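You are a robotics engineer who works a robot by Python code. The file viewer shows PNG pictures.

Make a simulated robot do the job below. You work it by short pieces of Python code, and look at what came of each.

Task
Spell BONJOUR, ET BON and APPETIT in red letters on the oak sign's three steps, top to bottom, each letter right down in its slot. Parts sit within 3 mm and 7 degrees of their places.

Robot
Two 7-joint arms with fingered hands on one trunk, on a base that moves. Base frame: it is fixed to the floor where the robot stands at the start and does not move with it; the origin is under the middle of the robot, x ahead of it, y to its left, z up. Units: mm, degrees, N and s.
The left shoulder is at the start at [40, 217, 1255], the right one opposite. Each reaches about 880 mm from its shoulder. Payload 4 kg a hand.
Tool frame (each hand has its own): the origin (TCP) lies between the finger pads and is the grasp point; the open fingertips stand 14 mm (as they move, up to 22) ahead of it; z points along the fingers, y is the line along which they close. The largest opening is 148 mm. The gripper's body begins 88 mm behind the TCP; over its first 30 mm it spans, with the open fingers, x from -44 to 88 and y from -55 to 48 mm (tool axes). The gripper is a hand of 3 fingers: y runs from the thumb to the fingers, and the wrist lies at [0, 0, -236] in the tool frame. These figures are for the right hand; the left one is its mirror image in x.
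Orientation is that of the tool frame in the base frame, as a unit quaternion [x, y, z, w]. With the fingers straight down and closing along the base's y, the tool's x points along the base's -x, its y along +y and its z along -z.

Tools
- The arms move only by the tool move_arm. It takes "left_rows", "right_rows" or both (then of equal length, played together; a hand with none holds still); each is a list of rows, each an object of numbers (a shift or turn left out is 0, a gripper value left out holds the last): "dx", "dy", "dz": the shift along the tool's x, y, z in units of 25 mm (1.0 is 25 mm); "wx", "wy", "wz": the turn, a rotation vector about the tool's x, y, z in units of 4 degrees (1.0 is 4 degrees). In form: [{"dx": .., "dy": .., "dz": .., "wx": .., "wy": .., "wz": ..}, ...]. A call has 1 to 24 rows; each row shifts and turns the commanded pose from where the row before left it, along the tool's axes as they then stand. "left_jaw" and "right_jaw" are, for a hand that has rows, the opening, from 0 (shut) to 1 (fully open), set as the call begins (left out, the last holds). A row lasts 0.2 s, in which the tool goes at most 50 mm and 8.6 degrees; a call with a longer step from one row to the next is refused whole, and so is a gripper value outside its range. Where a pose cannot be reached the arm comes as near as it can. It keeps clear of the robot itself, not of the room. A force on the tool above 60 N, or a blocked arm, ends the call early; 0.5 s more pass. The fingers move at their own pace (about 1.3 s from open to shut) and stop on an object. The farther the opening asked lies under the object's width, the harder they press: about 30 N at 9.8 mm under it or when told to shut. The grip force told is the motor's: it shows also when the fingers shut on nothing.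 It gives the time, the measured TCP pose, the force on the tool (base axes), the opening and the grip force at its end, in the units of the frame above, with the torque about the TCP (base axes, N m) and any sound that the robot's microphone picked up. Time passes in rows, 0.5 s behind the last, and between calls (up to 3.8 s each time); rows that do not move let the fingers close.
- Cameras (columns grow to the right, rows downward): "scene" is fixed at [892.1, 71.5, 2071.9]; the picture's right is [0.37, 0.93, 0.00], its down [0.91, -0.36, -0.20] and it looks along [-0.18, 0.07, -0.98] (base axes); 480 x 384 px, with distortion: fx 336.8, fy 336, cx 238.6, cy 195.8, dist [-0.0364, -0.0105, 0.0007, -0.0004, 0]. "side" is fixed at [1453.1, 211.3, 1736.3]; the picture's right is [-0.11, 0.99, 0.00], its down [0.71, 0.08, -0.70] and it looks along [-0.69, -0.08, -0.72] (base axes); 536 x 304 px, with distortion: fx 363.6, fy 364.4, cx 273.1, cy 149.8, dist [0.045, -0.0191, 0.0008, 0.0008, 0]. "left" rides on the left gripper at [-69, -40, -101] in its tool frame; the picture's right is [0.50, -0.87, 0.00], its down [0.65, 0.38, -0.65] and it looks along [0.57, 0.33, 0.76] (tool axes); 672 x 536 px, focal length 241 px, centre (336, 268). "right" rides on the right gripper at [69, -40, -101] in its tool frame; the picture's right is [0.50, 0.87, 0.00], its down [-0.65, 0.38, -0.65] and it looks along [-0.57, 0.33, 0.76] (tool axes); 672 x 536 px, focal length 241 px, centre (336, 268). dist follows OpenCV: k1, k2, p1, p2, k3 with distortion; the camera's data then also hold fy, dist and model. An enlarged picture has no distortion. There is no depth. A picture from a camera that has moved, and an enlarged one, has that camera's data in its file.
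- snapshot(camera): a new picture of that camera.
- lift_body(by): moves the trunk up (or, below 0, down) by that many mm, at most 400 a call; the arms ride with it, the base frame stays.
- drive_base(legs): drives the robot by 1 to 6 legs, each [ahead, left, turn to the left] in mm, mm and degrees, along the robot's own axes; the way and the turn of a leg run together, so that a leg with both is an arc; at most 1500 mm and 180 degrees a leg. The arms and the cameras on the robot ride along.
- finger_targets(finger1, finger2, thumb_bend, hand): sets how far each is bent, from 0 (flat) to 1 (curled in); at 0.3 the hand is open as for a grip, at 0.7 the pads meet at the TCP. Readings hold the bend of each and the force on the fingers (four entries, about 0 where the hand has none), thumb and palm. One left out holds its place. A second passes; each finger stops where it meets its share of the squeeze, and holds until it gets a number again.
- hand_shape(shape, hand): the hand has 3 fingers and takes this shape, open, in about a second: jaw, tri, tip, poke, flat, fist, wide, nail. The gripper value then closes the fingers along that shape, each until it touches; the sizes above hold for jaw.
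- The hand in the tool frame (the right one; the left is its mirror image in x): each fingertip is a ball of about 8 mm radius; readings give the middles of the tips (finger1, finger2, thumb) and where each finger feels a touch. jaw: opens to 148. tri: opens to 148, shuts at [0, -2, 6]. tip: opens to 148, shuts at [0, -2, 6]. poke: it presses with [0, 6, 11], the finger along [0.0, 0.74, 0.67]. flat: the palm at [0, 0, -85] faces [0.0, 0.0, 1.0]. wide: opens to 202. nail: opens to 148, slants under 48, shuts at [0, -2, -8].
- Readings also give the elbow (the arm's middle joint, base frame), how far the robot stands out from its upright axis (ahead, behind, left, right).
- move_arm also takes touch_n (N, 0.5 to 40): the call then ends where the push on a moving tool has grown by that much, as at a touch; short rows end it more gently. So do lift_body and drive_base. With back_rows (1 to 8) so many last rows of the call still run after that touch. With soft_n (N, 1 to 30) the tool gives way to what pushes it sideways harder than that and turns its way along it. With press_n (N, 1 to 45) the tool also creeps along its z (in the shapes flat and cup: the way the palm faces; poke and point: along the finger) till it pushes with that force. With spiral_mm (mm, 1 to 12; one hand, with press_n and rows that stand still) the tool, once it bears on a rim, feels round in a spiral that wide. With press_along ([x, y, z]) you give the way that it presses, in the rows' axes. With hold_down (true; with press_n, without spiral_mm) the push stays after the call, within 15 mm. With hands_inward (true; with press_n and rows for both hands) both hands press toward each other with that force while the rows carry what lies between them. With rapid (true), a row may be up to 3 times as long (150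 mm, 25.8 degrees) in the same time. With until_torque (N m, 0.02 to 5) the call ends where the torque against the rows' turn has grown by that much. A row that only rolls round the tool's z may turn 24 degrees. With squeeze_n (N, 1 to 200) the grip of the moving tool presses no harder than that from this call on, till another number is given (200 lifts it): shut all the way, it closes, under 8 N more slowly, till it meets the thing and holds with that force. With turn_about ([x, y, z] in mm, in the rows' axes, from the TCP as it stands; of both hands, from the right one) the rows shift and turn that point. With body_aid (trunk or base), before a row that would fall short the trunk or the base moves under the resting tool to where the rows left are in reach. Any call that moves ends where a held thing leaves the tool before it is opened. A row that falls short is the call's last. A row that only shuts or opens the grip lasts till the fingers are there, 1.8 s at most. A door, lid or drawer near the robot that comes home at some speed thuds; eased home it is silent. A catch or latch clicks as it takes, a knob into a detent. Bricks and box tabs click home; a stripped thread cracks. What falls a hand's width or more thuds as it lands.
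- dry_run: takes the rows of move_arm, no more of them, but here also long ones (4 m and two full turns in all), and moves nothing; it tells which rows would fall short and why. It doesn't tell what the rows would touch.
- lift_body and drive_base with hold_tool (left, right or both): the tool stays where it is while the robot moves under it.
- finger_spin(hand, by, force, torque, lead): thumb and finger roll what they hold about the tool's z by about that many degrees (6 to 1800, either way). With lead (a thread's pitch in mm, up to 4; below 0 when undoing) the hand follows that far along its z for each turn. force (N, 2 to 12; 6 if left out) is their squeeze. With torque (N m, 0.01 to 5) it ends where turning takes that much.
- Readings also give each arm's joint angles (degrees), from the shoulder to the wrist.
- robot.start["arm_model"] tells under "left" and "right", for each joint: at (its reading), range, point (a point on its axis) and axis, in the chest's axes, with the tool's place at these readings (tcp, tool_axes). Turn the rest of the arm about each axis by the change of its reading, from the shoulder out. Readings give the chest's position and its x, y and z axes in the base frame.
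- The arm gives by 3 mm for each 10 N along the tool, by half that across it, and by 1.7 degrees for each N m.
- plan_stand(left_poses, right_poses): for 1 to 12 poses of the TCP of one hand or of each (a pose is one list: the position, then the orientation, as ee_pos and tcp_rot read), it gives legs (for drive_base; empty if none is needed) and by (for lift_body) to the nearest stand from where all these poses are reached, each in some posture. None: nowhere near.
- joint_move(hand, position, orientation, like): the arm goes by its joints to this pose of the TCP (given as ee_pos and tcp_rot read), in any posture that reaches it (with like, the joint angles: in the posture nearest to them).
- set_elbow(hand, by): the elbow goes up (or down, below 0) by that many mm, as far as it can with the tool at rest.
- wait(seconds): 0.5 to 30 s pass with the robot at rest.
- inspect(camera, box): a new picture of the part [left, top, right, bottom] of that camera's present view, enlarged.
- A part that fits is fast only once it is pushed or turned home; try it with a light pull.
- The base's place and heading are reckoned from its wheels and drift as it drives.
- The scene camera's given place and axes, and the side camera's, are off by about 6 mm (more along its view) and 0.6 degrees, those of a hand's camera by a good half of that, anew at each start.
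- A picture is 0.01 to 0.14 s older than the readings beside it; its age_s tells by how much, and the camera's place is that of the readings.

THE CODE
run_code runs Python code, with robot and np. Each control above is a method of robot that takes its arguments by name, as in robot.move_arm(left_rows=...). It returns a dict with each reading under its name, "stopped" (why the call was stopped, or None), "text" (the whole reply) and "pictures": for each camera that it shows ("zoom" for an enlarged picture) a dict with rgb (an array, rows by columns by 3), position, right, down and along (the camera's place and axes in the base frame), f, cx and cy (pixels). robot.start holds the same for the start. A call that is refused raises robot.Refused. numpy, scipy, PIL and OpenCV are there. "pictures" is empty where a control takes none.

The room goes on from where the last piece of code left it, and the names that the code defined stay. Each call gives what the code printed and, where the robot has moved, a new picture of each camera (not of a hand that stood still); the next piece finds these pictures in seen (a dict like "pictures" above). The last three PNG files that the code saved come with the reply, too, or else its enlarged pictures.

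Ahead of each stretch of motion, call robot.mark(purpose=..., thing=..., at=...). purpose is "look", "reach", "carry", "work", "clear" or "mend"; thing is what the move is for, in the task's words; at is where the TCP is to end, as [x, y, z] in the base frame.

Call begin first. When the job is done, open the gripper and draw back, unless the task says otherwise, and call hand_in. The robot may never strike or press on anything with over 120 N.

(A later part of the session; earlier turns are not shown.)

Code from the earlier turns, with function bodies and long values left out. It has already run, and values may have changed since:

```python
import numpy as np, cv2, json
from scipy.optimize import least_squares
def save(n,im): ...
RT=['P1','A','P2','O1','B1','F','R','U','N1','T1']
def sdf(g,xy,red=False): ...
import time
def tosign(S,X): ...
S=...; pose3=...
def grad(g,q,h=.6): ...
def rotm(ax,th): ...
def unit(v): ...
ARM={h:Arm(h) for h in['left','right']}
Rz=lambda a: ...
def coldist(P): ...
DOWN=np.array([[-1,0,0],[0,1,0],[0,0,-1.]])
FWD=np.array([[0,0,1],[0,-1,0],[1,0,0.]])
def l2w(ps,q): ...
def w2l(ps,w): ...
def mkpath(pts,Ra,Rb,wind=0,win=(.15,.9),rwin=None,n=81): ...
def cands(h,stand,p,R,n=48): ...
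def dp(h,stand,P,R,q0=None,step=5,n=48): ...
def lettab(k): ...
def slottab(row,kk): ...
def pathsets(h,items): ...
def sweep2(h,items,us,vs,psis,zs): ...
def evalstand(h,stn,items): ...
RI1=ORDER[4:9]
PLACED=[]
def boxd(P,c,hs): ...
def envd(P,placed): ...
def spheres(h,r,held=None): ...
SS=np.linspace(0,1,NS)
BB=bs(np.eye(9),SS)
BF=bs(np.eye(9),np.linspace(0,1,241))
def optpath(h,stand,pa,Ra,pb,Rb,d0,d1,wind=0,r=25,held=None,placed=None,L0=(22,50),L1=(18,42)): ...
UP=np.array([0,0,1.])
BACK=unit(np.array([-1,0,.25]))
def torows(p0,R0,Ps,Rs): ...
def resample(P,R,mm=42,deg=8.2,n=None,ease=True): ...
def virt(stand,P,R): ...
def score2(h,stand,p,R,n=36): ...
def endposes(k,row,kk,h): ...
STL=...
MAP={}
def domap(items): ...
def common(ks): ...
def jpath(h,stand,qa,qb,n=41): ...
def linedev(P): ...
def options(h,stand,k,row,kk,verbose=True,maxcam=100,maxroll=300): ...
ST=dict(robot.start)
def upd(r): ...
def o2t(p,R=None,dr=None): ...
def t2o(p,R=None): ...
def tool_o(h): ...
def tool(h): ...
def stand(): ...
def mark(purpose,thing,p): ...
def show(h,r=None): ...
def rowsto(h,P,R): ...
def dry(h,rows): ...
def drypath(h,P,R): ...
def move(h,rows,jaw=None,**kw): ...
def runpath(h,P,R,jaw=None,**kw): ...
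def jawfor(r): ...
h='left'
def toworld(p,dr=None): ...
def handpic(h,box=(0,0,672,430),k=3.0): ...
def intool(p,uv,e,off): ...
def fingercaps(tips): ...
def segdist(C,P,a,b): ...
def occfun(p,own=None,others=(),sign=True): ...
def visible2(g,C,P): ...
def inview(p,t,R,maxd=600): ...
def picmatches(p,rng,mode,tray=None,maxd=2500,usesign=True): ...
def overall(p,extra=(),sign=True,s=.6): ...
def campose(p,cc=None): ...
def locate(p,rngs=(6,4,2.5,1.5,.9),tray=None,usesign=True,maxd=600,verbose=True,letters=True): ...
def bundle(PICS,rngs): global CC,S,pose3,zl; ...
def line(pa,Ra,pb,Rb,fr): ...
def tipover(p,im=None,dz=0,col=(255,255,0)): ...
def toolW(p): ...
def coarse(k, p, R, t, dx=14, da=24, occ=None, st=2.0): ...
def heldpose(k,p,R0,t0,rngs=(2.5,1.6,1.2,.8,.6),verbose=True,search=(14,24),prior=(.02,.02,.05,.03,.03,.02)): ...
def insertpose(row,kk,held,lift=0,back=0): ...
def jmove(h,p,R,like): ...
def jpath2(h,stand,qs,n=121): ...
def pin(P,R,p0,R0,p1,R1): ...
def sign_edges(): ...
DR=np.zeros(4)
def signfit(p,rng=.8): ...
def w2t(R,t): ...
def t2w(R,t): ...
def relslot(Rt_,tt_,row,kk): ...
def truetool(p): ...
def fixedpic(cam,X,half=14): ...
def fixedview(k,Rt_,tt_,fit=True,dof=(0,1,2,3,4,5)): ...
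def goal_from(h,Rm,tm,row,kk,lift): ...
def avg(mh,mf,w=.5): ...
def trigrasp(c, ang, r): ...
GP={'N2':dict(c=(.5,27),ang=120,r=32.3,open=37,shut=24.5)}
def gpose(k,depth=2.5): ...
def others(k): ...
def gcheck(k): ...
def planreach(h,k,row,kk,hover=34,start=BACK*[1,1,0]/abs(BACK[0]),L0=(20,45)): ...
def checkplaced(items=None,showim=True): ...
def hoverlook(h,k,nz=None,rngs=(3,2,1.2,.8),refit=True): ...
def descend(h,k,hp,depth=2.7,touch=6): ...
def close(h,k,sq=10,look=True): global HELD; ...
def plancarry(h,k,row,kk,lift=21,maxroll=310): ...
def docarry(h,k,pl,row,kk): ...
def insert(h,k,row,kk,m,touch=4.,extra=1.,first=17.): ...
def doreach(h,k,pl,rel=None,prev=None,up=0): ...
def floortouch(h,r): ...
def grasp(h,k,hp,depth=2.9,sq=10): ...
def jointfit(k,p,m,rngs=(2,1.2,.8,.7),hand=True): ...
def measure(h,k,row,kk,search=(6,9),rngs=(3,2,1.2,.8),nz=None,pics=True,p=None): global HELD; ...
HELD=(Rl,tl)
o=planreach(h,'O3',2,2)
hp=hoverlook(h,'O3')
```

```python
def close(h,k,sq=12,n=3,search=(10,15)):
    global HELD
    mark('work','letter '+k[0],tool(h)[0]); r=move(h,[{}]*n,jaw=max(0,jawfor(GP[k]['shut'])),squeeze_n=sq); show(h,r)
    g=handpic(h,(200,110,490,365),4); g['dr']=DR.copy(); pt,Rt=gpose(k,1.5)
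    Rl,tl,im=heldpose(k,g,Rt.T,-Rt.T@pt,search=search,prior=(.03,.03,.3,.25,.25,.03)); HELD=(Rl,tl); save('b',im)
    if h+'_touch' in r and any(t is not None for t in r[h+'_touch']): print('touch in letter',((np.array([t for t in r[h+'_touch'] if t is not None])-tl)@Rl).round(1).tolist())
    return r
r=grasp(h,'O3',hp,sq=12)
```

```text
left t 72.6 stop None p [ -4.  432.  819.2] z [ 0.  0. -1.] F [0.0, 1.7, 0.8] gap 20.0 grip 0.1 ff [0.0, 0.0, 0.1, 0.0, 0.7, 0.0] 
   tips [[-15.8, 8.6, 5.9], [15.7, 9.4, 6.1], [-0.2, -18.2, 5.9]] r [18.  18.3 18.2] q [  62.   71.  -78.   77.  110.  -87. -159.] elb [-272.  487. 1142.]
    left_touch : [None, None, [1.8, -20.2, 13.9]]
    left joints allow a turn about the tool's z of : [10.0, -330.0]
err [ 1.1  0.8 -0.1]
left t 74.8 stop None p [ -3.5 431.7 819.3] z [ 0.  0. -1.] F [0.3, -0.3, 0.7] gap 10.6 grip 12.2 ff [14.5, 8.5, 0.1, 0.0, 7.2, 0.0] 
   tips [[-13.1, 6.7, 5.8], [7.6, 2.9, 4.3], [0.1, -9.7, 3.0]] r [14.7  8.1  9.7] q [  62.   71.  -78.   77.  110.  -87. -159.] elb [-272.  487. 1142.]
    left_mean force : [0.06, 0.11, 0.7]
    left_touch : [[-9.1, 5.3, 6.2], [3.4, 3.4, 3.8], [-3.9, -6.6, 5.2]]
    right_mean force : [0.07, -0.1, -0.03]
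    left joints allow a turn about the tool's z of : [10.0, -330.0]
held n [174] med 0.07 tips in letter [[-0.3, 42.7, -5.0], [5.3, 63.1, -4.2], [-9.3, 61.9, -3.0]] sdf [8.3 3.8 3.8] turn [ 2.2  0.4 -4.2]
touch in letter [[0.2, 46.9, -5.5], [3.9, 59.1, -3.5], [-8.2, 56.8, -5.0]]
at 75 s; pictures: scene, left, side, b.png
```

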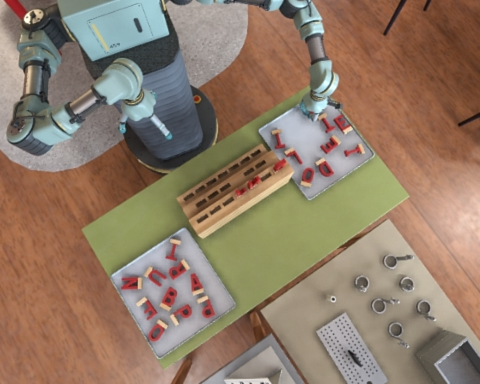

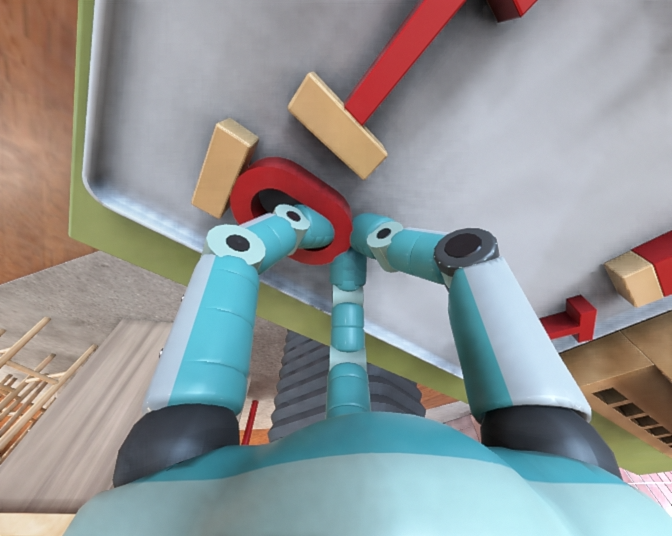

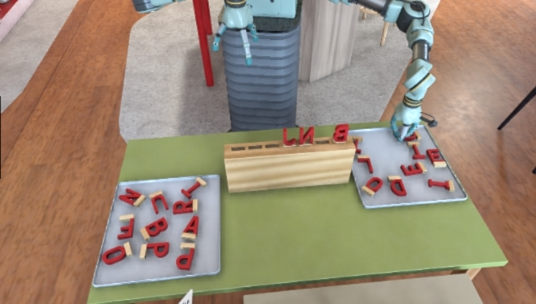

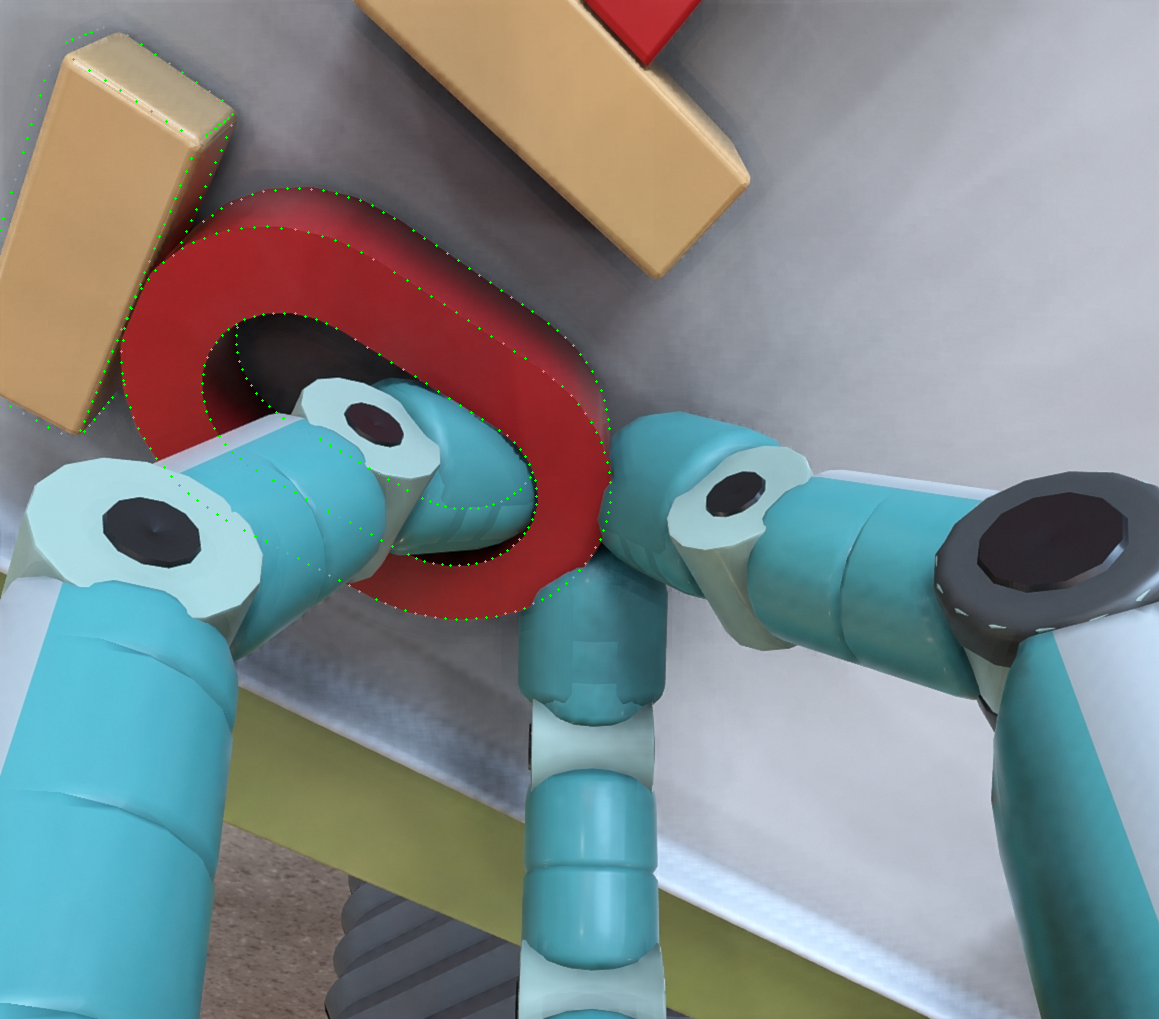

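```python
pl=plancarry(h,'O3',2,2,lift=23)
if pl:
    r=docarry(h,'O3',pl,2,2); g,m=measure(h,'O3',2,2,search=(6,9))
```

```text
carry roll -86 len 461 m 12 jump 14 viol 1 [ 74.  46. -99. 114.  12. -99.  18.] dry: None
rows 19 err [ 0.3 -1.5 -0.5] [-0.28 -0.04  0.13]
left t 79.2 stop None p [ 134.2  101.1 1041.1] z [ 1.   -0.01 -0.04] F [-0.2, 0.3, -0.7] gap 11.4 grip 8.3 ff [10.4, 4.5, 0.0, 0.1, 5.6, 0.1] 
   tips [[-13.1, 6.7, 5.8], [8.6, 5.8, 3.9], [0.5, -10.1, 3.8]] r [14.7 10.4 10.1] q [ 52.  45. -68. 115.   4. -91.  -4.] elb [-199.  368. 1042.]
    left_touch : [[-9.2, 4.4, 5.1], [3.1, 6.3, 4.4], [-4.0, -6.2, 5.5]]
    left joints allow a turn about the tool's z of : [230.0, -200.0]
locate [-0.53  2.51 -1.03  0.11  0.13  0.04] med 0.108 [] 155
held n [160] med 0.07 tips in letter [[-0.5, 46.0, -3.3], [6.2, 66.7, -3.0], [-11.5, 64.7, -3.4]] sdf [5.1 7.5 7.3] turn [ 3.2  1.3 -5.3]
hand cam (array([ 3.12,  2.58, 20.21]), array([ 4.99, -3.31,  1.61]))
joint    (array([ 2.4 ,  3.1 , 20.22]), array([ 5.26, -1.46,  3.09])) [156, 150, 189] 0.18
joint    (array([ 2.34,  3.01, 20.2 ]), array([ 5.2 , -1.36,  2.96])) [158, 149, 189] 0.19
at 79 s; pictures: scene, left, side, a.png, b.png
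```

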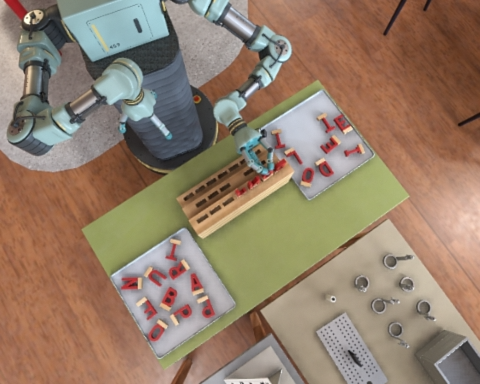

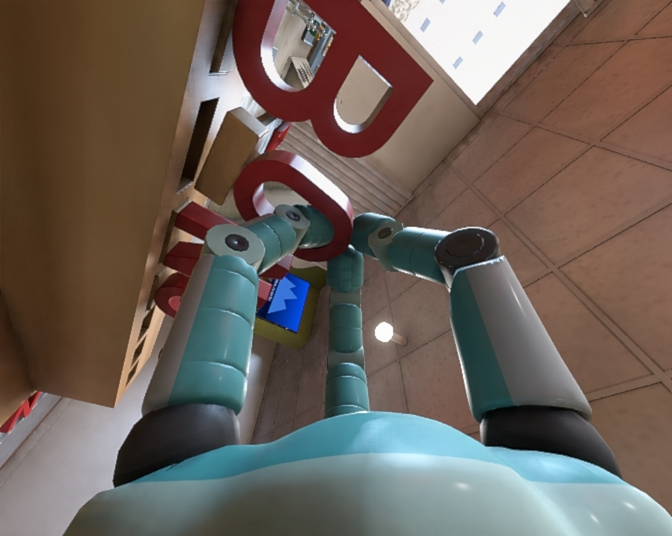

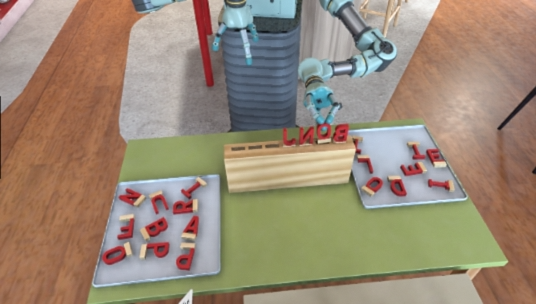

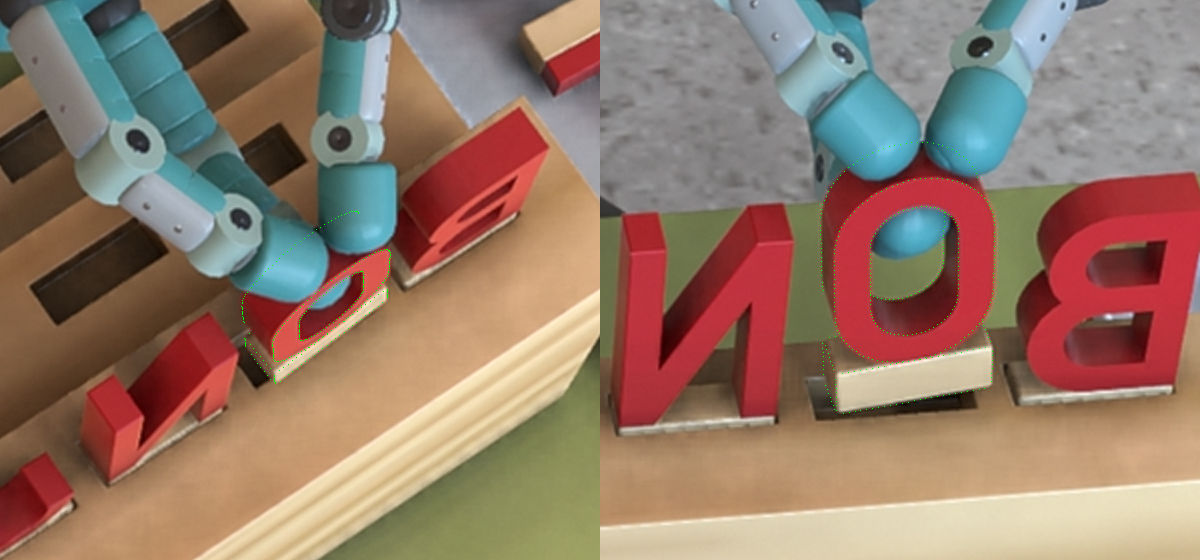

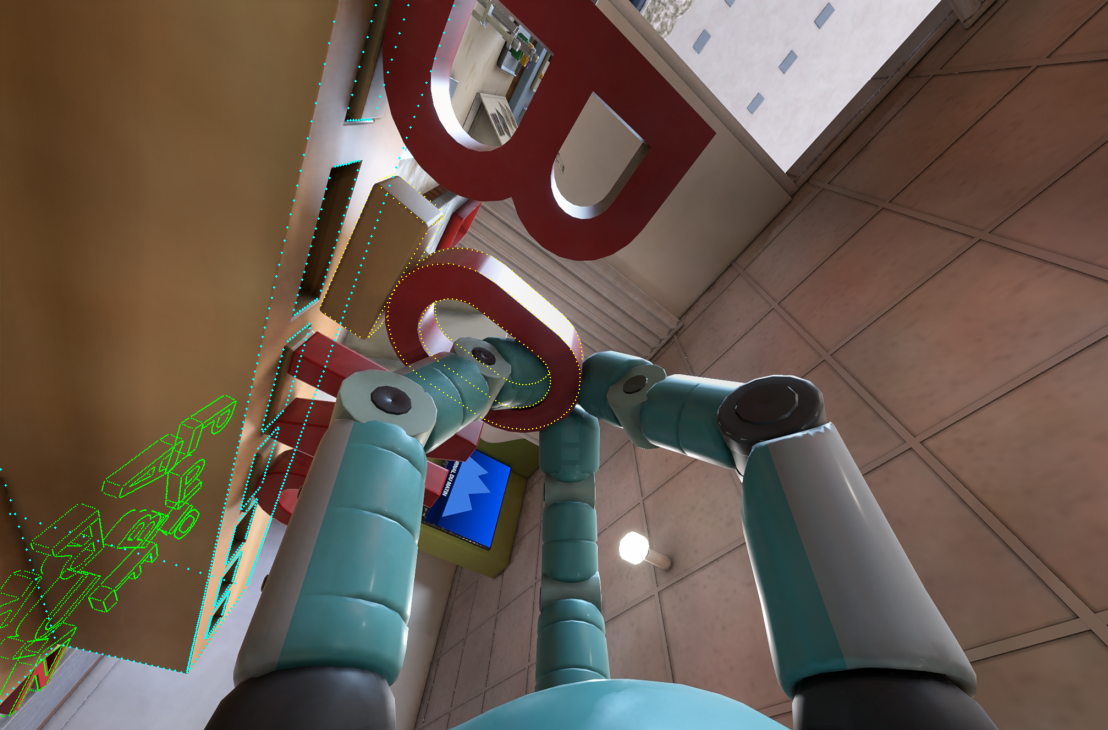

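```python
r=insert(h,'O3',2,2,m); g,m=measure(h,'O3',2,2,nz=g['nz'],search=(4,6))
```

```text
left t 83.2 stop None p [ 134.9  107.9 1023.3] z [ 1.   -0.06 -0.06] F [1.0, -0.8, 2.9] gap 10.6 grip 11.4 ff [11.6, 6.4, 0.0, 0.0, 8.5, 0.0] 
   tips [[-11.0, 8.3, 5.3], [8.6, 5.8, 3.9], [-0.2, -10.3, 4.9]] r [13.8 10.4 10.3] q [ 51.  48. -69. 114.   1. -84.   0.] elb [-206.  380. 1043.]
    left_touch : [[-8.7, 5.1, 5.2], [4.1, 7.2, 4.6], [-2.5, -5.3, 4.2]]
    left joints allow a turn about the tool's z of : [230.0, -210.0]
left to seat [1.2 2.7 0.2]
locate [-0.02  0.67 -0.25 -0.03  0.03  0.08] med 0.076 [] 161
held n [134] med 0.11 tips in letter [[-2.1, 47.5, -0.7], [3.1, 66.6, -1.5], [-15.2, 64.6, -1.1]] sdf [3.2 6.8 8.9] turn [ 2.2 -7.2  2.5]
hand cam (array([ 5.56, -3.59,  2.03]), array([-2.01, -2.25, -7.06]))
joint    (array([-0.28,  0.8 ,  1.9 ]), array([-0.21,  1.02, -1.55])) [118, 95, 138] 0.19
joint    (array([-0.3 ,  0.89,  1.91]), array([-0.11,  1.08, -1.51])) [121, 89, 137] 0.18
at 83 s; pictures: scene, left, side, a.png, b.png
```

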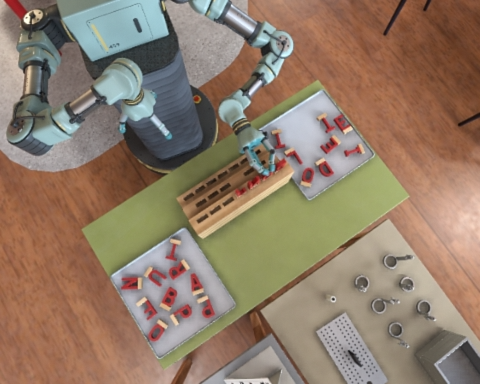

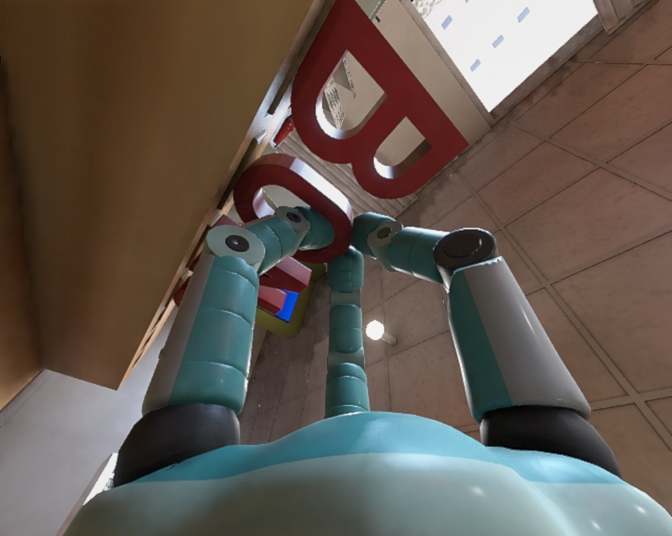

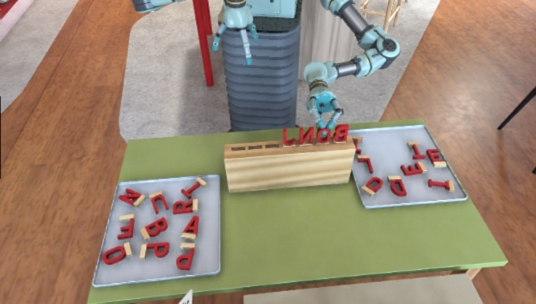

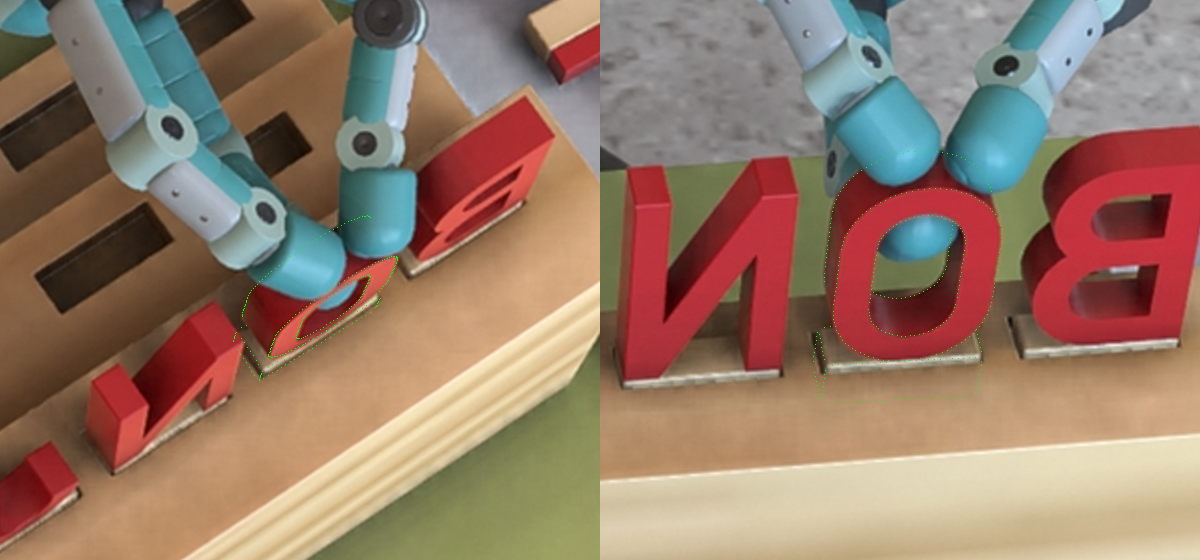

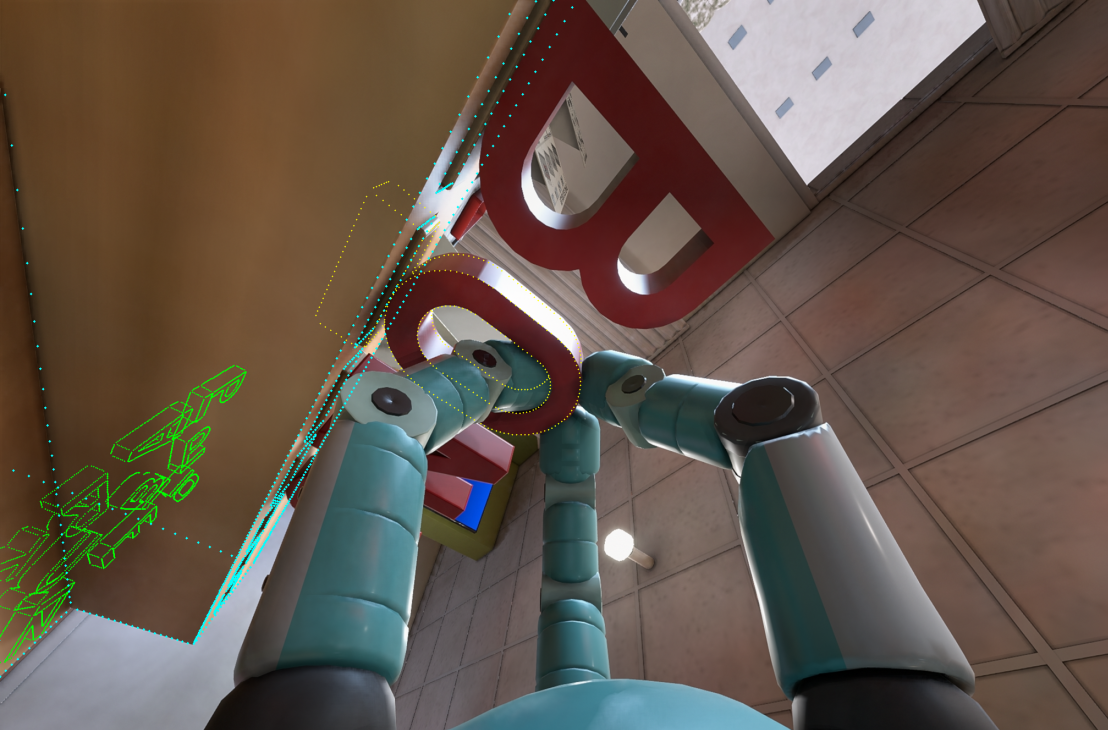

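```python
PLACED.append(('O3',2,2))
def footprint(T,c):
    e=unit(T-c); return np.stack([T,T+e*4.5],-2)   # the slanted link reaches farther out at the letter's face
def clear_all(k,T,c,oth):
    F=footprint(T,c); own=sdf(k[0],F).min(-1)-8; W=l2w(pose3[k],F); d=np.full(F.shape[:-1],50.)
    for o in oth: d=np.minimum(d,sdf(o[0],w2l(pose3[o],W)))
    q=tosign(S,np.concatenate([W,np.zeros(W.shape[:-1]+(1,))],-1)); u,v=q[...,0],q[...,1]; b=(-548,-227,110,445) if k in RT else (221,542,-55,281)
    d=np.minimum(d,np.minimum(np.minimum(u-b[0],b[1]-u),np.minimum(v-b[2],b[3]-v))); return own,d.min(-1)-8
def contacts(k,c,ang,r0,rho=6.5):
    out=[];nn=[]
    for d in(0,120,240):
        e=np.array([np.sin(np.radians(ang+d)),np.cos(np.radians(ang+d))]); rs=np.arange(r0,5,-.25); s=sdf(k[0],np.array(c)+rs[:,None]*e); j=np.argmax(s<rho) if (s<rho).any() else -1
        q=np.array(c)+rs[j]*e; out.append(np.r_[q,rs[j],np.degrees(np.arccos(np.clip(unit(grad(k[0],q[None],1.))[0]@e,-1,1)))])
    return np.array(out)
def gcheck(k,oth=None):
    g=GP[k]; T=trigrasp(g['c'],g['ang'],g['open']); own,tr=clear_all(k,T,np.array(g['c']),others(k) if oth is None else oth)
    print(k,'open tips',T.round(1).tolist(),'own',own.round(1),'tray',tr.round(1),'contacts',contacts(k,g['c'],g['ang'],g['open']).round(0).tolist())
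def gsearch(k,oth,cx,cy,angs,ropen,maxang=50,n=6):
    res=[]
    for a in angs:
        for r in ropen:
            C=np.array([(x,y) for x in cx for y in cy],float); T=C[:,None]+trigrasp((0,0),a,r)[None]; own,tr=clear_all(k,T,C[:,None],oth); m=np.minimum(own.min(1),tr.min(1))
            for j in np.argsort(-m)[:4]:
                ct=contacts(k,C[j],a,r)
                if ct[:,3].max()<maxang and np.ptp(ct[:,2])<7: res.append((round(float(m[j]),1),tuple(C[j]),a,r,ct))
    res.sort(key=lambda x:-x[0])
    for x in res[:n]: print(k,x[:4],x[4].round().tolist())
oth=[k for k in RT]
gsearch('R',[k for k in oth if k!='R'],np.arange(-6,9,1.),np.arange(30,48,1.),range(-20,60,5),(29,30,31,32,33,34,36),n=10)
```

```text
R (2.6, (np.float64(-6.0), np.float64(40.0)), -15, 36) [[-13.0, 66.0, 27.0, 15.0], [25.0, 32.0, 32.0, 8.0], [-26.0, 20.0, 29.0, 45.0]]
R (2.5, (np.float64(-5.0), np.float64(42.0)), -15, 36) [[-12.0, 66.0, 25.0, 15.0], [25.0, 34.0, 32.0, 0.0], [-26.0, 21.0, 30.0, 45.0]]
R (2.5, (np.float64(-5.0), np.float64(41.0)), -15, 36) [[-12.0, 66.0, 26.0, 15.0], [25.0, 33.0, 31.0, 6.0], [-26.0, 20.0, 30.0, 45.0]]
R (1.9, (np.float64(-4.0), np.float64(41.0)), -10, 34) [[-8.0, 66.0, 26.0, 10.0], [24.0, 31.0, 30.0, 3.0], [-26.0, 22.0, 29.0, 40.0]]
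R (1.9, (np.float64(-5.0), np.float64(40.0)), -10, 34) [[-10.0, 66.0, 27.0, 10.0], [24.0, 30.0, 30.0, 7.0], [-26.0, 22.0, 28.0, 40.0]]
R (1.8, (np.float64(-6.0), np.float64(37.0)), -15, 34) [[-14.0, 66.0, 30.0, 15.0], [23.0, 29.0, 30.0, 13.0], [-26.0, 17.0, 29.0, 45.0]]
R (1.6, (np.float64(-4.0), np.float64(42.0)), -10, 34) [[-8.0, 66.0, 25.0, 10.0], [25.0, 32.0, 30.0, 3.0], [-26.0, 23.0, 29.0, 40.0]]
R (1.4, (np.float64(-6.0), np.float64(38.0)), -15, 34) [[-14.0, 66.0, 30.0, 15.0], [24.0, 30.0, 31.0, 10.0], [-26.0, 18.0, 29.0, 45.0]]
R (1.4, (np.float64(-5.0), np.float64(41.0)), -10, 34) [[-9.0, 66.0, 26.0, 10.0], [24.0, 30.0, 31.0, 4.0], [-26.0, 23.0, 28.0, 40.0]]
R (1.3, (np.float64(-5.0), np.float64(39.0)), -10, 33) [[-10.0, 66.0, 28.0, 10.0], [23.0, 29.0, 30.0, 10.0], [-26.0, 21.0, 28.0, 40.0]]
at 83 s; pictures: none, as the robot has not moved
```

```python
GP['R']=dict(c=(-5,40.5),ang=-12,r=29,open=35,shut=18); gcheck('R')
GP['U']=dict(c=(-11.3,43),ang=-90,r=16.7,open=19.5,shut=8); gcheck('U',[k for k in RT if k not in('R','U')])
def oarc(phi,ang0):
    a=np.radians(phi); return dict(c=(17.7*np.sin(a),40+17.7*np.cos(a)),ang=ang0+phi,r=14.6,open=18.2,shut=8)
for phi in(-55,-62,-70): GP['O1']=oarc(phi,-60); gcheck('O1',['P1','P2','B1','F'])
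GP['O1']=oarc(0,-60)
GP['B1']=dict(c=(-2.5,45),ang=0,r=26,open=33,shut=16); gcheck('B1',['P1','P2','A','F','N1','T1'])
GP['N1']=dict(c=(.5,29),ang=-120,r=32.3,open=36.5,shut=24.5); gcheck('N1',['P1','P2','A','F','T1'])
def cands2(h,stand,p,R,n=48):
    Q,m,E=cands0(h,stand,p,R,n)
    if FAM and len(Q): ok=(Q[:,2]<15)&(Q[:,5]<0)&(Q[:,0]>-20); return Q[ok],m[ok],E[ok]
    return Q,m,E
cands0=cands; cands=cands2; FAM=False
def evalstand2(h,stn,items,placed0):
    global FAM; FAM=True; out=[]; placed=list(placed0)
    for k,row,kk in items:
        pt,Rt=gpose(k); Ra,ta=lettab(k); Rb,tb=slottab(row,kk); pa=ta+Ra@pt; pb=tb+Rb@pt+[0,0,19]; r0=mkpath([pa,pb],Ra@Rt,Rb@Rt,0,n=2)[2]; best=None
        if min(score2(h,stn,pa,DOWN),score2(h,stn,pb,FWD))>0:
          for w in(-1,0,1):
            if abs(r0+360*w)>290: continue
            pl=optpath(h,stn,pa,Ra@Rt,pb,Rb@Rt,UP,BACK,w,r=GP[k]['r'],held=(pt,Rt),placed=placed); d=dp(h,stn,pl['P'],pl['R'],step=15)
            if d and (best is None or d['cost']<best[0]['cost']): best=(d,pl)
        out.append('%s: -'%k if best is None else '%s: m%d j%d roll%d q7 %d>%d'%(k,best[0]['m'],best[0]['jump'],best[1]['roll'],best[0]['q'][0,6],best[0]['q'][-1,6])); placed.append((k,row,kk))
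    FAM=False; print(stn,' | '.join(out))
t_=time.time()
for stn in[(-480,-330,45,1150),(-420,-400,45,1150),(-430,-300,45,1200),(-430,-450,60,1150),(-400,-350,60,1230),(-440,-520,60,1130),(-400,-250,30,1150)]: evalstand2('right',stn,RI1,PLACED)
print(time.time()-t_)
```

```text
R open tips [[-12.3, 74.7], [28.3, 29.7], [-31.0, 17.1]] own [6.7 2.6 3. ] tray [4.2 2.1 9.8] contacts [[-11.0, 66.0, 26.0, 12.0], [24.0, 31.0, 31.0, 5.0], [-26.0, 21.0, 29.0, 42.0]]
U open tips [[-30.8, 43.0], [-1.6, 59.9], [-1.6, 26.1]] own [2.8 1.4 1.4] tray [37.  16.9 38.1] contacts [[-26.0, 43.0, 15.0, 0.0], [-5.0, 55.0, 14.0, 60.0], [-5.0, 31.0, 14.0, 60.0]]
O1 open tips [[-31.0, 42.5], [-12.9, 68.3], [0.4, 39.7]] own [ 3.2  3.1 -1. ] tray [28.5 -6.4 19.5] contacts [[-26.0, 45.0, 12.0, 34.0], [-13.0, 63.0, 13.0, 35.0], [-4.0, 43.0, 13.0, 1.0]]
O1 open tips [[-31.1, 38.7], [-16.3, 66.5], [0.4, 39.8]] own [ 3.1  3.  -1.3] tray [32.1 -3.4 19.5] contacts [[-26.0, 42.0, 13.0, 38.0], [-16.0, 61.0, 13.0, 35.0], [-4.0, 42.0, 13.0, 1.0]]
O1 open tips [[-30.6, 34.4], [-19.8, 64.0], [0.5, 39.8]] own [ 2.6  3.1 -1.6] tray [35.9  0.6 19.3] contacts [[-26.0, 38.0, 13.0, 40.0], [-19.0, 59.0, 13.0, 39.0], [-4.0, 42.0, 13.0, 0.0]]
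B1 open tips [[-2.5, 78.0], [26.1, 28.5], [-31.1, 28.5]] own [10.   0.2  3.1] tray [42.  18.3 41.9] contacts [[-2.0, 66.0, 21.0, 0.0], [23.0, 30.0, 30.0, 57.0], [-26.0, 31.0, 28.0, 30.0]]
N1 open tips [[-31.1, 10.8], [0.5, 65.5], [32.1, 10.8]] own [3.1 3.9 4.1] tray [22.9  4.8 31.5] contacts [[-26.0, 14.0, 31.0, 30.0], [0.0, 52.0, 23.0, 62.0], [26.0, 14.0, 30.0, 30.0]]
(-480, -330, 45, 1150) R: m4 j94 roll-88 q7 -20>-67 | U: m0 j342 roll22 q7 147>-59 | O1: - | B1: m3 j16 roll-240 q7 128>34 | N1: m-8 j99 roll237 q7 -90>149
(-420, -400, 45, 1150) R: m3 j12 roll-88 q7 -7>31 | U: m3 j19 roll22 q7 -168>-63 | O1: m9 j18 roll-68 q7 -120>-42 | B1: m5 j24 roll-240 q7 143>25 | N1: -
(-430, -300, 45, 1200) R: m6 j95 roll-88 q7 -16>-80 | U: m2 j333 roll22 q7 160>-146 | O1: - | B1: m1 j103 roll-240 q7 135>-43 | N1: m-17 j225 roll-122 q7 -103>160
(-430, -450, 60, 1150) R: m0 j113 roll-88 q7 0>-80 | U: m2 j32 roll22 q7 -161>-58 | O1: m4 j40 roll-68 q7 -111>-36 | B1: m4 j23 roll-240 q7 150>25 | N1: -
(-400, -350, 60, 1230) R: m5 j25 roll-88 q7 -1>-77 | U: - | O1: m8 j117 roll-68 q7 -129>-128 | B1: m2 j129 roll-240 q7 144>-39 | N1: m2 j37 roll-122 q7 -90>-164
(-440, -520, 60, 1130) R: m2 j13 roll-88 q7 -2>12 | U: m6 j21 roll22 q7 -165>-80 | O1: m14 j17 roll-68 q7 -110>-64 | B1: m12 j29 roll-240 q7 149>-3 | N1: m3 j28 roll-122 q7 -60>-84
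(-400, -250, 30, 1150) R: m-4 j25 roll-88 q7 -2>-72 | U: m0 j340 roll22 q7 150>-44 | O1: - | B1: - | N1: -
75.191082239151
at 83 s; pictures: none, as the robot has not moved
```

```python
for ks in(['R','U','N1'],['R','U','N1','B1']):
    m=np.min([MAP[k] for k in ks],0); j=[i for i in np.argsort(-m) if abs(STL[i][2])<=45][:8]; print(ks,[(round(m[i]),STL[i]) for i in j])
t_=time.time(); it3=[RI1[0],RI1[1],RI1[3],RI1[4]]
for stn in[(-480,-130,20,1150),(-500,-180,30,1180),(-520,-260,45,1210),(-470,-100,30,1220),(-460,-180,35,1230),(-440,-80,25,1200)]: evalstand2('right',stn,it3,PLACED)
print(time.time()-t_)
```

```text
['R', 'U', 'N1'] [(31, (-530, 240, -45, 1270)), (31, (-530, 180, -45, 1270)), (28, (-530, 240, -45, 1210)), (28, (-530, 300, -45, 1270)), (28, (-500, 240, -45, 1270)), (28, (-500, 300, -45, 1270)), (27, (-530, 300, -45, 1210)), (26, (-500, 180, -30, 1270))]
['R', 'U', 'N1', 'B1'] [(18, (-500, 240, -45, 1210)), (15, (-500, 360, -45, 1210)), (15, (-500, 180, -45, 1210)), (15, (-500, 300, -45, 1210)), (14, (-470, 360, -45, 1270)), (13, (-470, 300, -45, 1270)), (13, (-500, 420, -45, 1150)), (11, (-470, 420, -45, 1150))]
(-480, -130, 20, 1150) R: m17 j12 roll-88 q7 -42>-67 | U: m0 j331 roll22 q7 129>-67 | B1: - | N1: m0 j41 roll-122 q7 -124>-158
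(-500, -180, 30, 1180) R: m19 j12 roll-88 q7 -38>-71 | U: m0 j337 roll22 q7 131>-61 | B1: - | N1: m1 j59 roll-122 q7 -124>-149
(-520, -260, 45, 1210) R: m5 j36 roll-88 q7 -35>-73 | U: m0 j336 roll22 q7 137>-54 | B1: - | N1: m5 j73 roll-122 q7 -116>-152
(-470, -100, 30, 1220) R: m14 j19 roll-88 q7 -45>-68 | U: m5 j325 roll22 q7 122>-143 | B1: - | N1: -
(-460, -180, 35, 1230) R: m18 j14 roll-88 q7 -32>-69 | U: m3 j333 roll22 q7 135>-145 | B1: m9 j91 roll-240 q7 108>-52 | N1: m2 j32 roll-122 q7 -121>-160
(-440, -80, 25, 1200) R: m8 j19 roll-88 q7 -39>-69 | U: m2 j333 roll22 q7 122>-154 | B1: m0 j79 roll-240 q7 97>-47 | N1: m-4 j46 roll-122 q7 -134>-171
63.15716195106506
at 83 s; pictures: none, as the robot has not moved
```

```python
GP['U']['ang']=30; GP['N1']['ang']=0; GP['B1'].update(c=(-2,46.5),ang=-2,open=33.5); gcheck('B1',['P1','P2','A','F','N1','T1'])
t_=time.time()
for stn in[(-480,-130,20,1150),(-470,-200,30,1150),(-490,-220,35,1180),(-460,-160,25,1130),(-500,-200,40,1200)]: evalstand2('right',stn,it3,PLACED)
print(time.time()-t_)
```

```text
B1 open tips [[-3.2, 80.0], [27.6, 30.8], [-30.4, 28.7]] own [12.   2.6  2.4] tray [42.  18.2 41.9] contacts [[-3.0, 66.0, 20.0, 2.0], [22.0, 34.0, 27.0, 5.0], [-26.0, 31.0, 29.0, 32.0]]
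(-480, -130, 20, 1150) R: m17 j12 roll-88 q7 -42>-67 | U: m5 j19 roll22 q7 -118>52 | B1: - | N1: m4 j41 roll-122 q7 -4>-38
(-470, -200, 30, 1150) R: m18 j12 roll-88 q7 -23>-77 | U: m0 j20 roll22 q7 -104>69 | B1: m1 j16 roll-240 q7 110>47 | N1: m-6 j92 roll-122 q7 6>-90
(-490, -220, 35, 1180) R: m2 j59 roll-88 q7 -32>-76 | U: m0 j71 roll22 q7 -102>-32 | B1: m3 j96 roll-240 q7 107>-51 | N1: m0 j84 roll-122 q7 3>-48
(-460, -160, 25, 1130) R: m10 j12 roll-88 q7 -27>-68 | U: m1 j18 roll22 q7 -107>68 | B1: m2 j101 roll-240 q7 108>-51 | N1: -
(-500, -200, 40, 1200) R: m19 j13 roll-88 q7 -33>-75 | U: m5 j69 roll22 q7 -108>-41 | B1: m6 j83 roll-240 q7 101>-48 | N1: m14 j33 roll-122 q7 -2>-45
56.57548522949219
at 83 s; pictures: none, as the robot has not moved
```

```python
def detail(h,stn,k,row,kk,w=0,fam=True):
    global FAM; FAM=fam
    pt,Rt=gpose(k); Ra,ta=lettab(k); Rb,tb=slottab(row,kk); pa=ta+Ra@pt; pb=tb+Rb@pt+[0,0,19]
    pl=optpath(h,stn,pa,Ra@Rt,pb,Rb@Rt,UP,BACK,w,r=GP[k]['r'],held=(pt,Rt)); d=dp(h,stn,pl['P'],pl['R'],step=15); FAM=False
    for p,R,q,E in zip(pl['P'][::15],pl['R'][::15],d['q'],d['E']):
        Q,m,_=cands0(h,stn,p,R); print(p.round(),'W',(p-236*R[:,2]).round(),'E',E.round(),q.round(),'m',round(m[np.abs(Q-q).sum(1).argmin()]),'best',round(m.max()))
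detail('right',(-480,-130,20,1150),'U',2,-2); print(); detail('right',(-480,-130,20,1150),'N1',1,-2.5)
```

```text
[ 212. -394.  819.] W [ 212. -394. 1055.] E [ -55. -476. 1049.] [  64.   47.  -53.   56.  104. -115. -112.] m 41 best 41
[ 212. -394.  841.] W [ 211. -394. 1077.] E [ -54. -480. 1059.] [  65.   48.  -53.   58.  107. -118. -109.] m 43 best 43
[ 209. -390.  861.] W [ 203. -390. 1097.] E [ -56. -487. 1065.] [  66.   50.  -53.   63.  109. -121. -105.] m 43 best 48
[ 202. -378.  881.] W [ 183. -378. 1116.] E [ -63. -501. 1068.] [  66.   52.  -52.   71.  109. -122.  -98.] m 42 best 51
[ 190. -358.  905.] W [ 150. -358. 1137.] E [ -71. -515. 1069.] [  64.   54.  -51.   83.  108. -122.  -88.] m 42 best 54
[ 175. -332.  930.] W [ 109. -332. 1157.] E [ -76. -523. 1071.] [  64.   56.  -50.   95.  106. -123.  -78.] m 41 best 55
[ 160. -301.  956.] W [  69. -301. 1174.] E [ -73. -521. 1075.] [  66.   56.  -51.  106.  105. -125.  -66.] m 39 best 44
[ 146. -269.  981.] W [  31. -269. 1187.] E [ -64. -509. 1082.] [  69.   54.  -53.  113.  103. -129.  -54.] m 35 best 37
[ 135. -234. 1002.] W [  -2. -234. 1194.] E [ -51. -488. 1089.] [  72.   50.  -57.  119.  102. -134.  -42.] m 30 best 31
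[ 127. -198. 1017.] W [ -33. -198. 1190.] E [ -38. -460. 1092.] [  75.   46.  -61.  124.   99. -139.  -29.] m 25 best 26
[ 122. -165. 1027.] W [ -62. -165. 1175.] E [ -27. -429. 1090.] [  76.   41.  -66.  127.   94. -146.  -17.] m 18 best 23
[ 115. -137. 1032.] W [ -92. -137. 1146.] E [ -21. -398. 1078.] [  75.   36.  -72.  130.   88. -155.   -4.] m 9 best 20
[ 107. -116. 1033.] W [-118. -116. 1106.] E [ -44. -360.  992.] [  59.   28.  -63.  131.   68. -164.  -10.] m 0 best 19
[ 102. -102. 1033.] W [-132. -102. 1066.] E [ -55. -353.  971.] [  56.   26.  -68.  129.   42. -152.  -19.] m 12 best 19
[ 104.  -94. 1030.] W [-131.  -94. 1041.] E [ -62. -352.  958.] [  54.   26.  -70.  127.   26. -143.  -25.] m 21 best 23
[ 115.  -91. 1027.] W [-121.  -91. 1029.] E [ -66. -354.  953.] [  53.   26.  -70.  124.   18. -136.  -29.] m 26 best 26
[ 132.  -91. 1023.] W [-104.  -91. 1023.] E [ -67. -358.  952.] [  52.   27.  -69.  121.   14. -129.  -32.] m 29 best 29

[ 169. -501.  819.] W [ 169. -501. 1055.] E [-105. -556. 1058.] [  56.   62.  -51.   65.  108. -111.   -4.] m 50 best 50
[ 168. -499.  841.] W [ 167. -499. 1077.] E [-105. -559. 1067.] [  58.   63.  -51.   66.  111. -115.   -2.] m 49 best 50
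[ 163. -490.  860.] W [ 158. -490. 1096.] E [-109. -566. 1073.] [  59.   64.  -50.   71.  113. -117.    0.] m 47 best 49
[ 150. -465.  880.] W [ 134. -465. 1116.] E [-119. -577. 1077.] [  57.   66.  -48.   82.  114. -119.    2.] m 45 best 49
[ 128. -422.  903.] W [  94. -422. 1137.] E [-126. -585. 1080.] [  56.   68.  -47.   97.  114. -119.    3.] m 45 best 51
[ 104. -366.  926.] W [  48. -366. 1155.] E [-119. -580. 1086.] [  60.   67.  -50.  110.  113. -120.    4.] m 40 best 40
[  84. -305.  948.] W [   5. -305. 1170.] E [ -94. -555. 1097.] [  69.   63.  -59.  121.  112. -124.    6.] m 29 best 29
[  70. -243.  966.] W [ -32. -243. 1178.] E [ -61. -512. 1111.] [  77.   55.  -68.  127.  111. -128.    8.] m 23 best 23
[  66. -186.  977.] W [ -66. -186. 1172.] E [ -33. -458. 1119.] [  82.   46.  -75.  130.  107. -135.   11.] m 20 best 20
[  71. -138.  979.] W [ -96. -138. 1146.] E [ -17. -404. 1112.] [  82.   37.  -81.  131.  101. -144.   13.] m 19 best 19
[  76. -105.  975.] W [-122. -105. 1103.] E [ -13. -363. 1091.] [  79.   31.  -88.  130.   94. -157.   16.] m 7 best 20
[ 74. -93. 969.] W [-145.  -93. 1055.] E [ -97. -326.  910.] [  44.   19.  -57.  130.   48. -158.  -34.] m 6 best 19
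[ 62. -99. 963.] W [-169.  -99. 1012.] E [ -96. -350.  912.] [  45.   24.  -69.  131.   33. -153.  -38.] m 11 best 11
[  50. -113.  957.] W [-185. -113.  979.] E [ -90. -370.  922.] [  46.   27.  -80.  131.   29. -156.  -33.] m 8 best 9
[  47. -124.  952.] W [-189. -124.  959.] E [-100. -385.  913.] [  44.   29.  -81.  131.   17. -149.  -42.] m 12 best 12
[  55. -127.  948.] W [-181. -127.  949.] E [-105. -394.  911.] [  42.   30.  -80.  129.   10. -142.  -47.] m 15 best 15
[  72. -128.  944.] W [-164. -128.  944.] E [ -84. -396.  937.] [  48.   32.  -86.  126.   16. -145.  -38.] m 19 best 19
at 83 s; pictures: none, as the robot has not moved
```

```python
YB=np.array([0,0,0,.5,1,1,0,0,0.]); YAW=0
def optpath(h,stand,pa,Ra,pb,Rb,d0,d1,wind=0,r=25,held=None,placed=None,L0=(22,50),L1=(18,42),yaw=None):
    placed=PLACED if placed is None else placed; yaw=np.radians(YAW if yaw is None else yaw)*(1 if h=='right' else -1)
    yb=YB if abs(Ra[2,2])>abs(Rb[2,2]) else YB[::-1]
    ax=np.cross(Ra[:,2],Rb[:,2]); an=np.arctan2(np.linalg.norm(ax),Ra[:,2]@Rb[:,2]); ax=ax/max(1e-9,np.linalg.norm(ax))
    M=(rotm(ax,an)@Ra).T@Rb; roll=np.arctan2(M[1,0],M[0,0])+2*np.pi*wind
    SP,SR=spheres(h,r,held); c=np.array([stand[0],stand[1],stand[3]]); Rs=Rz(stand[2]); sh=c+Rs@ARM[h].sh
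    A,B=pa+d0*L0[1],pb+d1*L1[1]; ez=np.array([0,0,1.])
    def build(x,Bm=BB):
        C=np.vstack([pa,pa+d0*L0[0],A,x[:9].reshape(3,3),B,pb+d1*L1[0],pb]); a=np.r_[0,0,0,x[9:12]/200,1,1,1]; b=np.r_[0,0,0,x[12:15]/200,1,1,1]
        return Bm@C,rotm(ez,yaw*(Bm@yb))@rotm(ax,an*(Bm@a))@Ra@rotm(ez,roll*(Bm@b)),C,a,b
    da=envd(pa+SP@Ra.T,placed)-SR; db=envd(pb+SP@Rb.T,placed)-SR
    wa,wb=np.linalg.norm(pa-236*Ra[:,2]-sh),np.linalg.norm(pb-236*Rb[:,2]-sh)
    need=np.minimum(28,np.minimum(da[None]+110*SS[:,None],db[None]+60*(1-SS[:,None])**1.3))
    def f(x):
        P,R,C,a,b=build(x); X=P[:,None]+np.einsum('nij,kj->nki',R,SP); W=P-236*R[:,:,2]; d=np.linalg.norm(W-sh,axis=1)
        return np.r_[np.diff(C[1:-1],2,axis=0).ravel()*.25,np.diff(C[2:-2],axis=0).ravel()*.25,np.diff(W[::6],axis=0).ravel()*.25,np.diff(a[2:-2])*60*max(an,.3),np.diff(b[2:-2])*40*max(abs(roll),.5),
          np.maximum(need-(envd(X,placed)-SR),0).ravel()*3,np.maximum(min(335,wa,wb)-d,0)*2,np.maximum(d-max(620,wa,wb),0)*3,np.maximum(110-coldist((W-c)@Rs),0)*2]
    x0=np.r_[np.concatenate([A+(B-A)*t+np.array([-70,0,50])*np.sin(np.pi*t) for t in(.25,.5,.75)]),50,100,150,50,100,150]
    s=least_squares(f,x0,max_nfev=40,diff_step=1e-4); P,R,C,a,b=build(s.x); X=P[:,None]+np.einsum('nij,kj->nki',R,SP); cl=envd(X,placed)-SR
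    Pf,Rf=build(s.x,BF)[:2]
    return dict(P=Pf,R=Rf,roll=np.degrees(roll),viol=float((need-cl).max()),clmid=float(cl[12:-12].min()),J=s.cost,len=np.linalg.norm(np.diff(Pf,axis=0),axis=1).sum())
t_=time.time(); YAW=30
for stn in[(-480,-130,20,1170),(-510,-200,35,1220),(-500,-240,45,1230),(-470,-300,50,1250)]: evalstand2('right',stn,it3,PLACED)
for stn in[(-420,-400,50,1230),(-410,-360,60,1260),(-440,-520,65,1180)]: evalstand2('right',stn,RI1,PLACED)
print(time.time()-t_); YAW=0
```

```text
(-480, -130, 20, 1170) R: m18 j19 roll-88 q7 -45>-85 | U: m18 j20 roll22 q7 -113>-21 | B1: - | N1: m10 j40 roll-122 q7 -12>-50
(-510, -200, 35, 1220) R: m19 j17 roll-88 q7 -43>-109 | U: m19 j18 roll22 q7 -111>-24 | B1: - | N1: m16 j94 roll-122 q7 -3>-39
(-500, -240, 45, 1230) R: m19 j16 roll-88 q7 -33>-88 | U: m19 j20 roll22 q7 -105>-26 | B1: m16 j32 roll-240 q7 107>-55 | N1: m2 j28 roll-122 q7 -6>-50
(-470, -300, 50, 1250) R: m19 j15 roll-88 q7 -22>-79 | U: m13 j27 roll22 q7 -92>-27 | B1: m6 j31 roll-240 q7 119>-47 | N1: -
(-420, -400, 50, 1230) R: m2 j43 roll-88 q7 -2>-74 | U: m1 j26 roll22 q7 -76>67 | O1: m5 j20 roll-68 q7 -129>-31 | B1: m4 j19 roll-240 q7 139>27 | N1: m3 j48 roll-122 q7 40>-47
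(-410, -360, 60, 1260) R: m19 j17 roll-88 q7 -7>-75 | U: - | O1: - | B1: m0 j66 roll-240 q7 140>-43 | N1: m4 j29 roll-122 q7 29>-44
(-440, -520, 65, 1180) R: m0 j34 roll-88 q7 5>-78 | U: m7 j18 roll22 q7 -69>49 | O1: m10 j26 roll-68 q7 -109>-55 | B1: m12 j19 roll-240 q7 147>1 | N1: m0 j28 roll-122 q7 40>42
97.25133156776428
at 83 s; pictures: none, as the robot has not moved
```

```python
def park(h,rel,prev,up=1,rf=(360,330),z=1060):
    p0,R0=tool(h); stn=stand(); sg=1 if h=='left' else -1; pk=np.array([stn[0],stn[1],z])+Rz(stn[2])@[rf[0],sg*rf[1],0]; q0=np.array(ST[h+'_joint angles']); best=[]
    ax=unit(np.cross(R0[:,2],[0,0,-1.])); Rk=rotm(ax,np.arccos(-R0[2,2]))@R0
    for ro in(0,-40,40):
        pl=optpath(h,stn,p0,R0,pk,Rk@Rz(ro),np.array([-1,0,0.]),unit(p0-pk),0,r=rel,L0=(20,45),L1=(5,12)); d=dp(h,stn,pl['P'],pl['R'],q0=q0,step=10); dr=drypath(h,pl['P'],pl['R'])
        print(ro,d['m'].round(),d['jump'].round(),d['q'][-1].round(),pl['viol'],dr)
        if dr is None and d['jump']<60: break
    else: return None
    Pr,Rr=resample(pl['P'],pl['R']); Pr=np.vstack([p0+[0,0,up*.6],p0+[0,0,up],Pr+[0,0,up]]); Rr=np.concatenate([[R0,R0],Rr]); print(len(Pr))
    mark('clear','letter '+prev[0],Pr[-1]); rows=rowsto(h,Pr,Rr); r=move(h,rows[:24],jawfor(rel))
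    if len(rows)>24: r=move(h,rows[24:])
    show(h,r); return r
r=park(h,18.5,'O3',up=1.5); checkplaced(PLACED)
```

```text
0 20.0 12.0 [ 111.   69.  -97.  125.  143. -118.   -5.] 4.520849287723537 None
15
left t 87.4 stop None p [-129.5  226.5 1060.6] z [-0. -0. -1.] F [-0.7, 0.2, -0.4] gap 20.6 grip 0.0 ff [0.0, 0.0, 0.1, 0.0, 0.1, 0.1] 
   tips [[-15.8, 8.6, 6.4], [14.8, 9.2, 5.8], [0.4, -18.3, 6.1]] r [18.  17.4 18.3] q [  93.   69.  -73.  126.  152. -133.    6.] elb [-246.  473. 1220.]
    left joints allow a turn about the tool's z of : [190.0, -200.0]
placed B2 [-0.1  0.6  2.5] [ 0.2 -0.1  0. ] [181, 200] 0.09
placed N2 [-0.   0.   2.1] [ 0.1 -0.2 -0.2] [217, 228] 0.12
placed J [-0.1  0.9  1.8] [ 0.7 -0.5 -0. ] [172, 172] 0.23
placed O3 [-0.   0.6  2. ] [ 0.1 -0.3 -0.2] [161, 221] 0.12
at 87 s; pictures: scene, left, side, c.png
```

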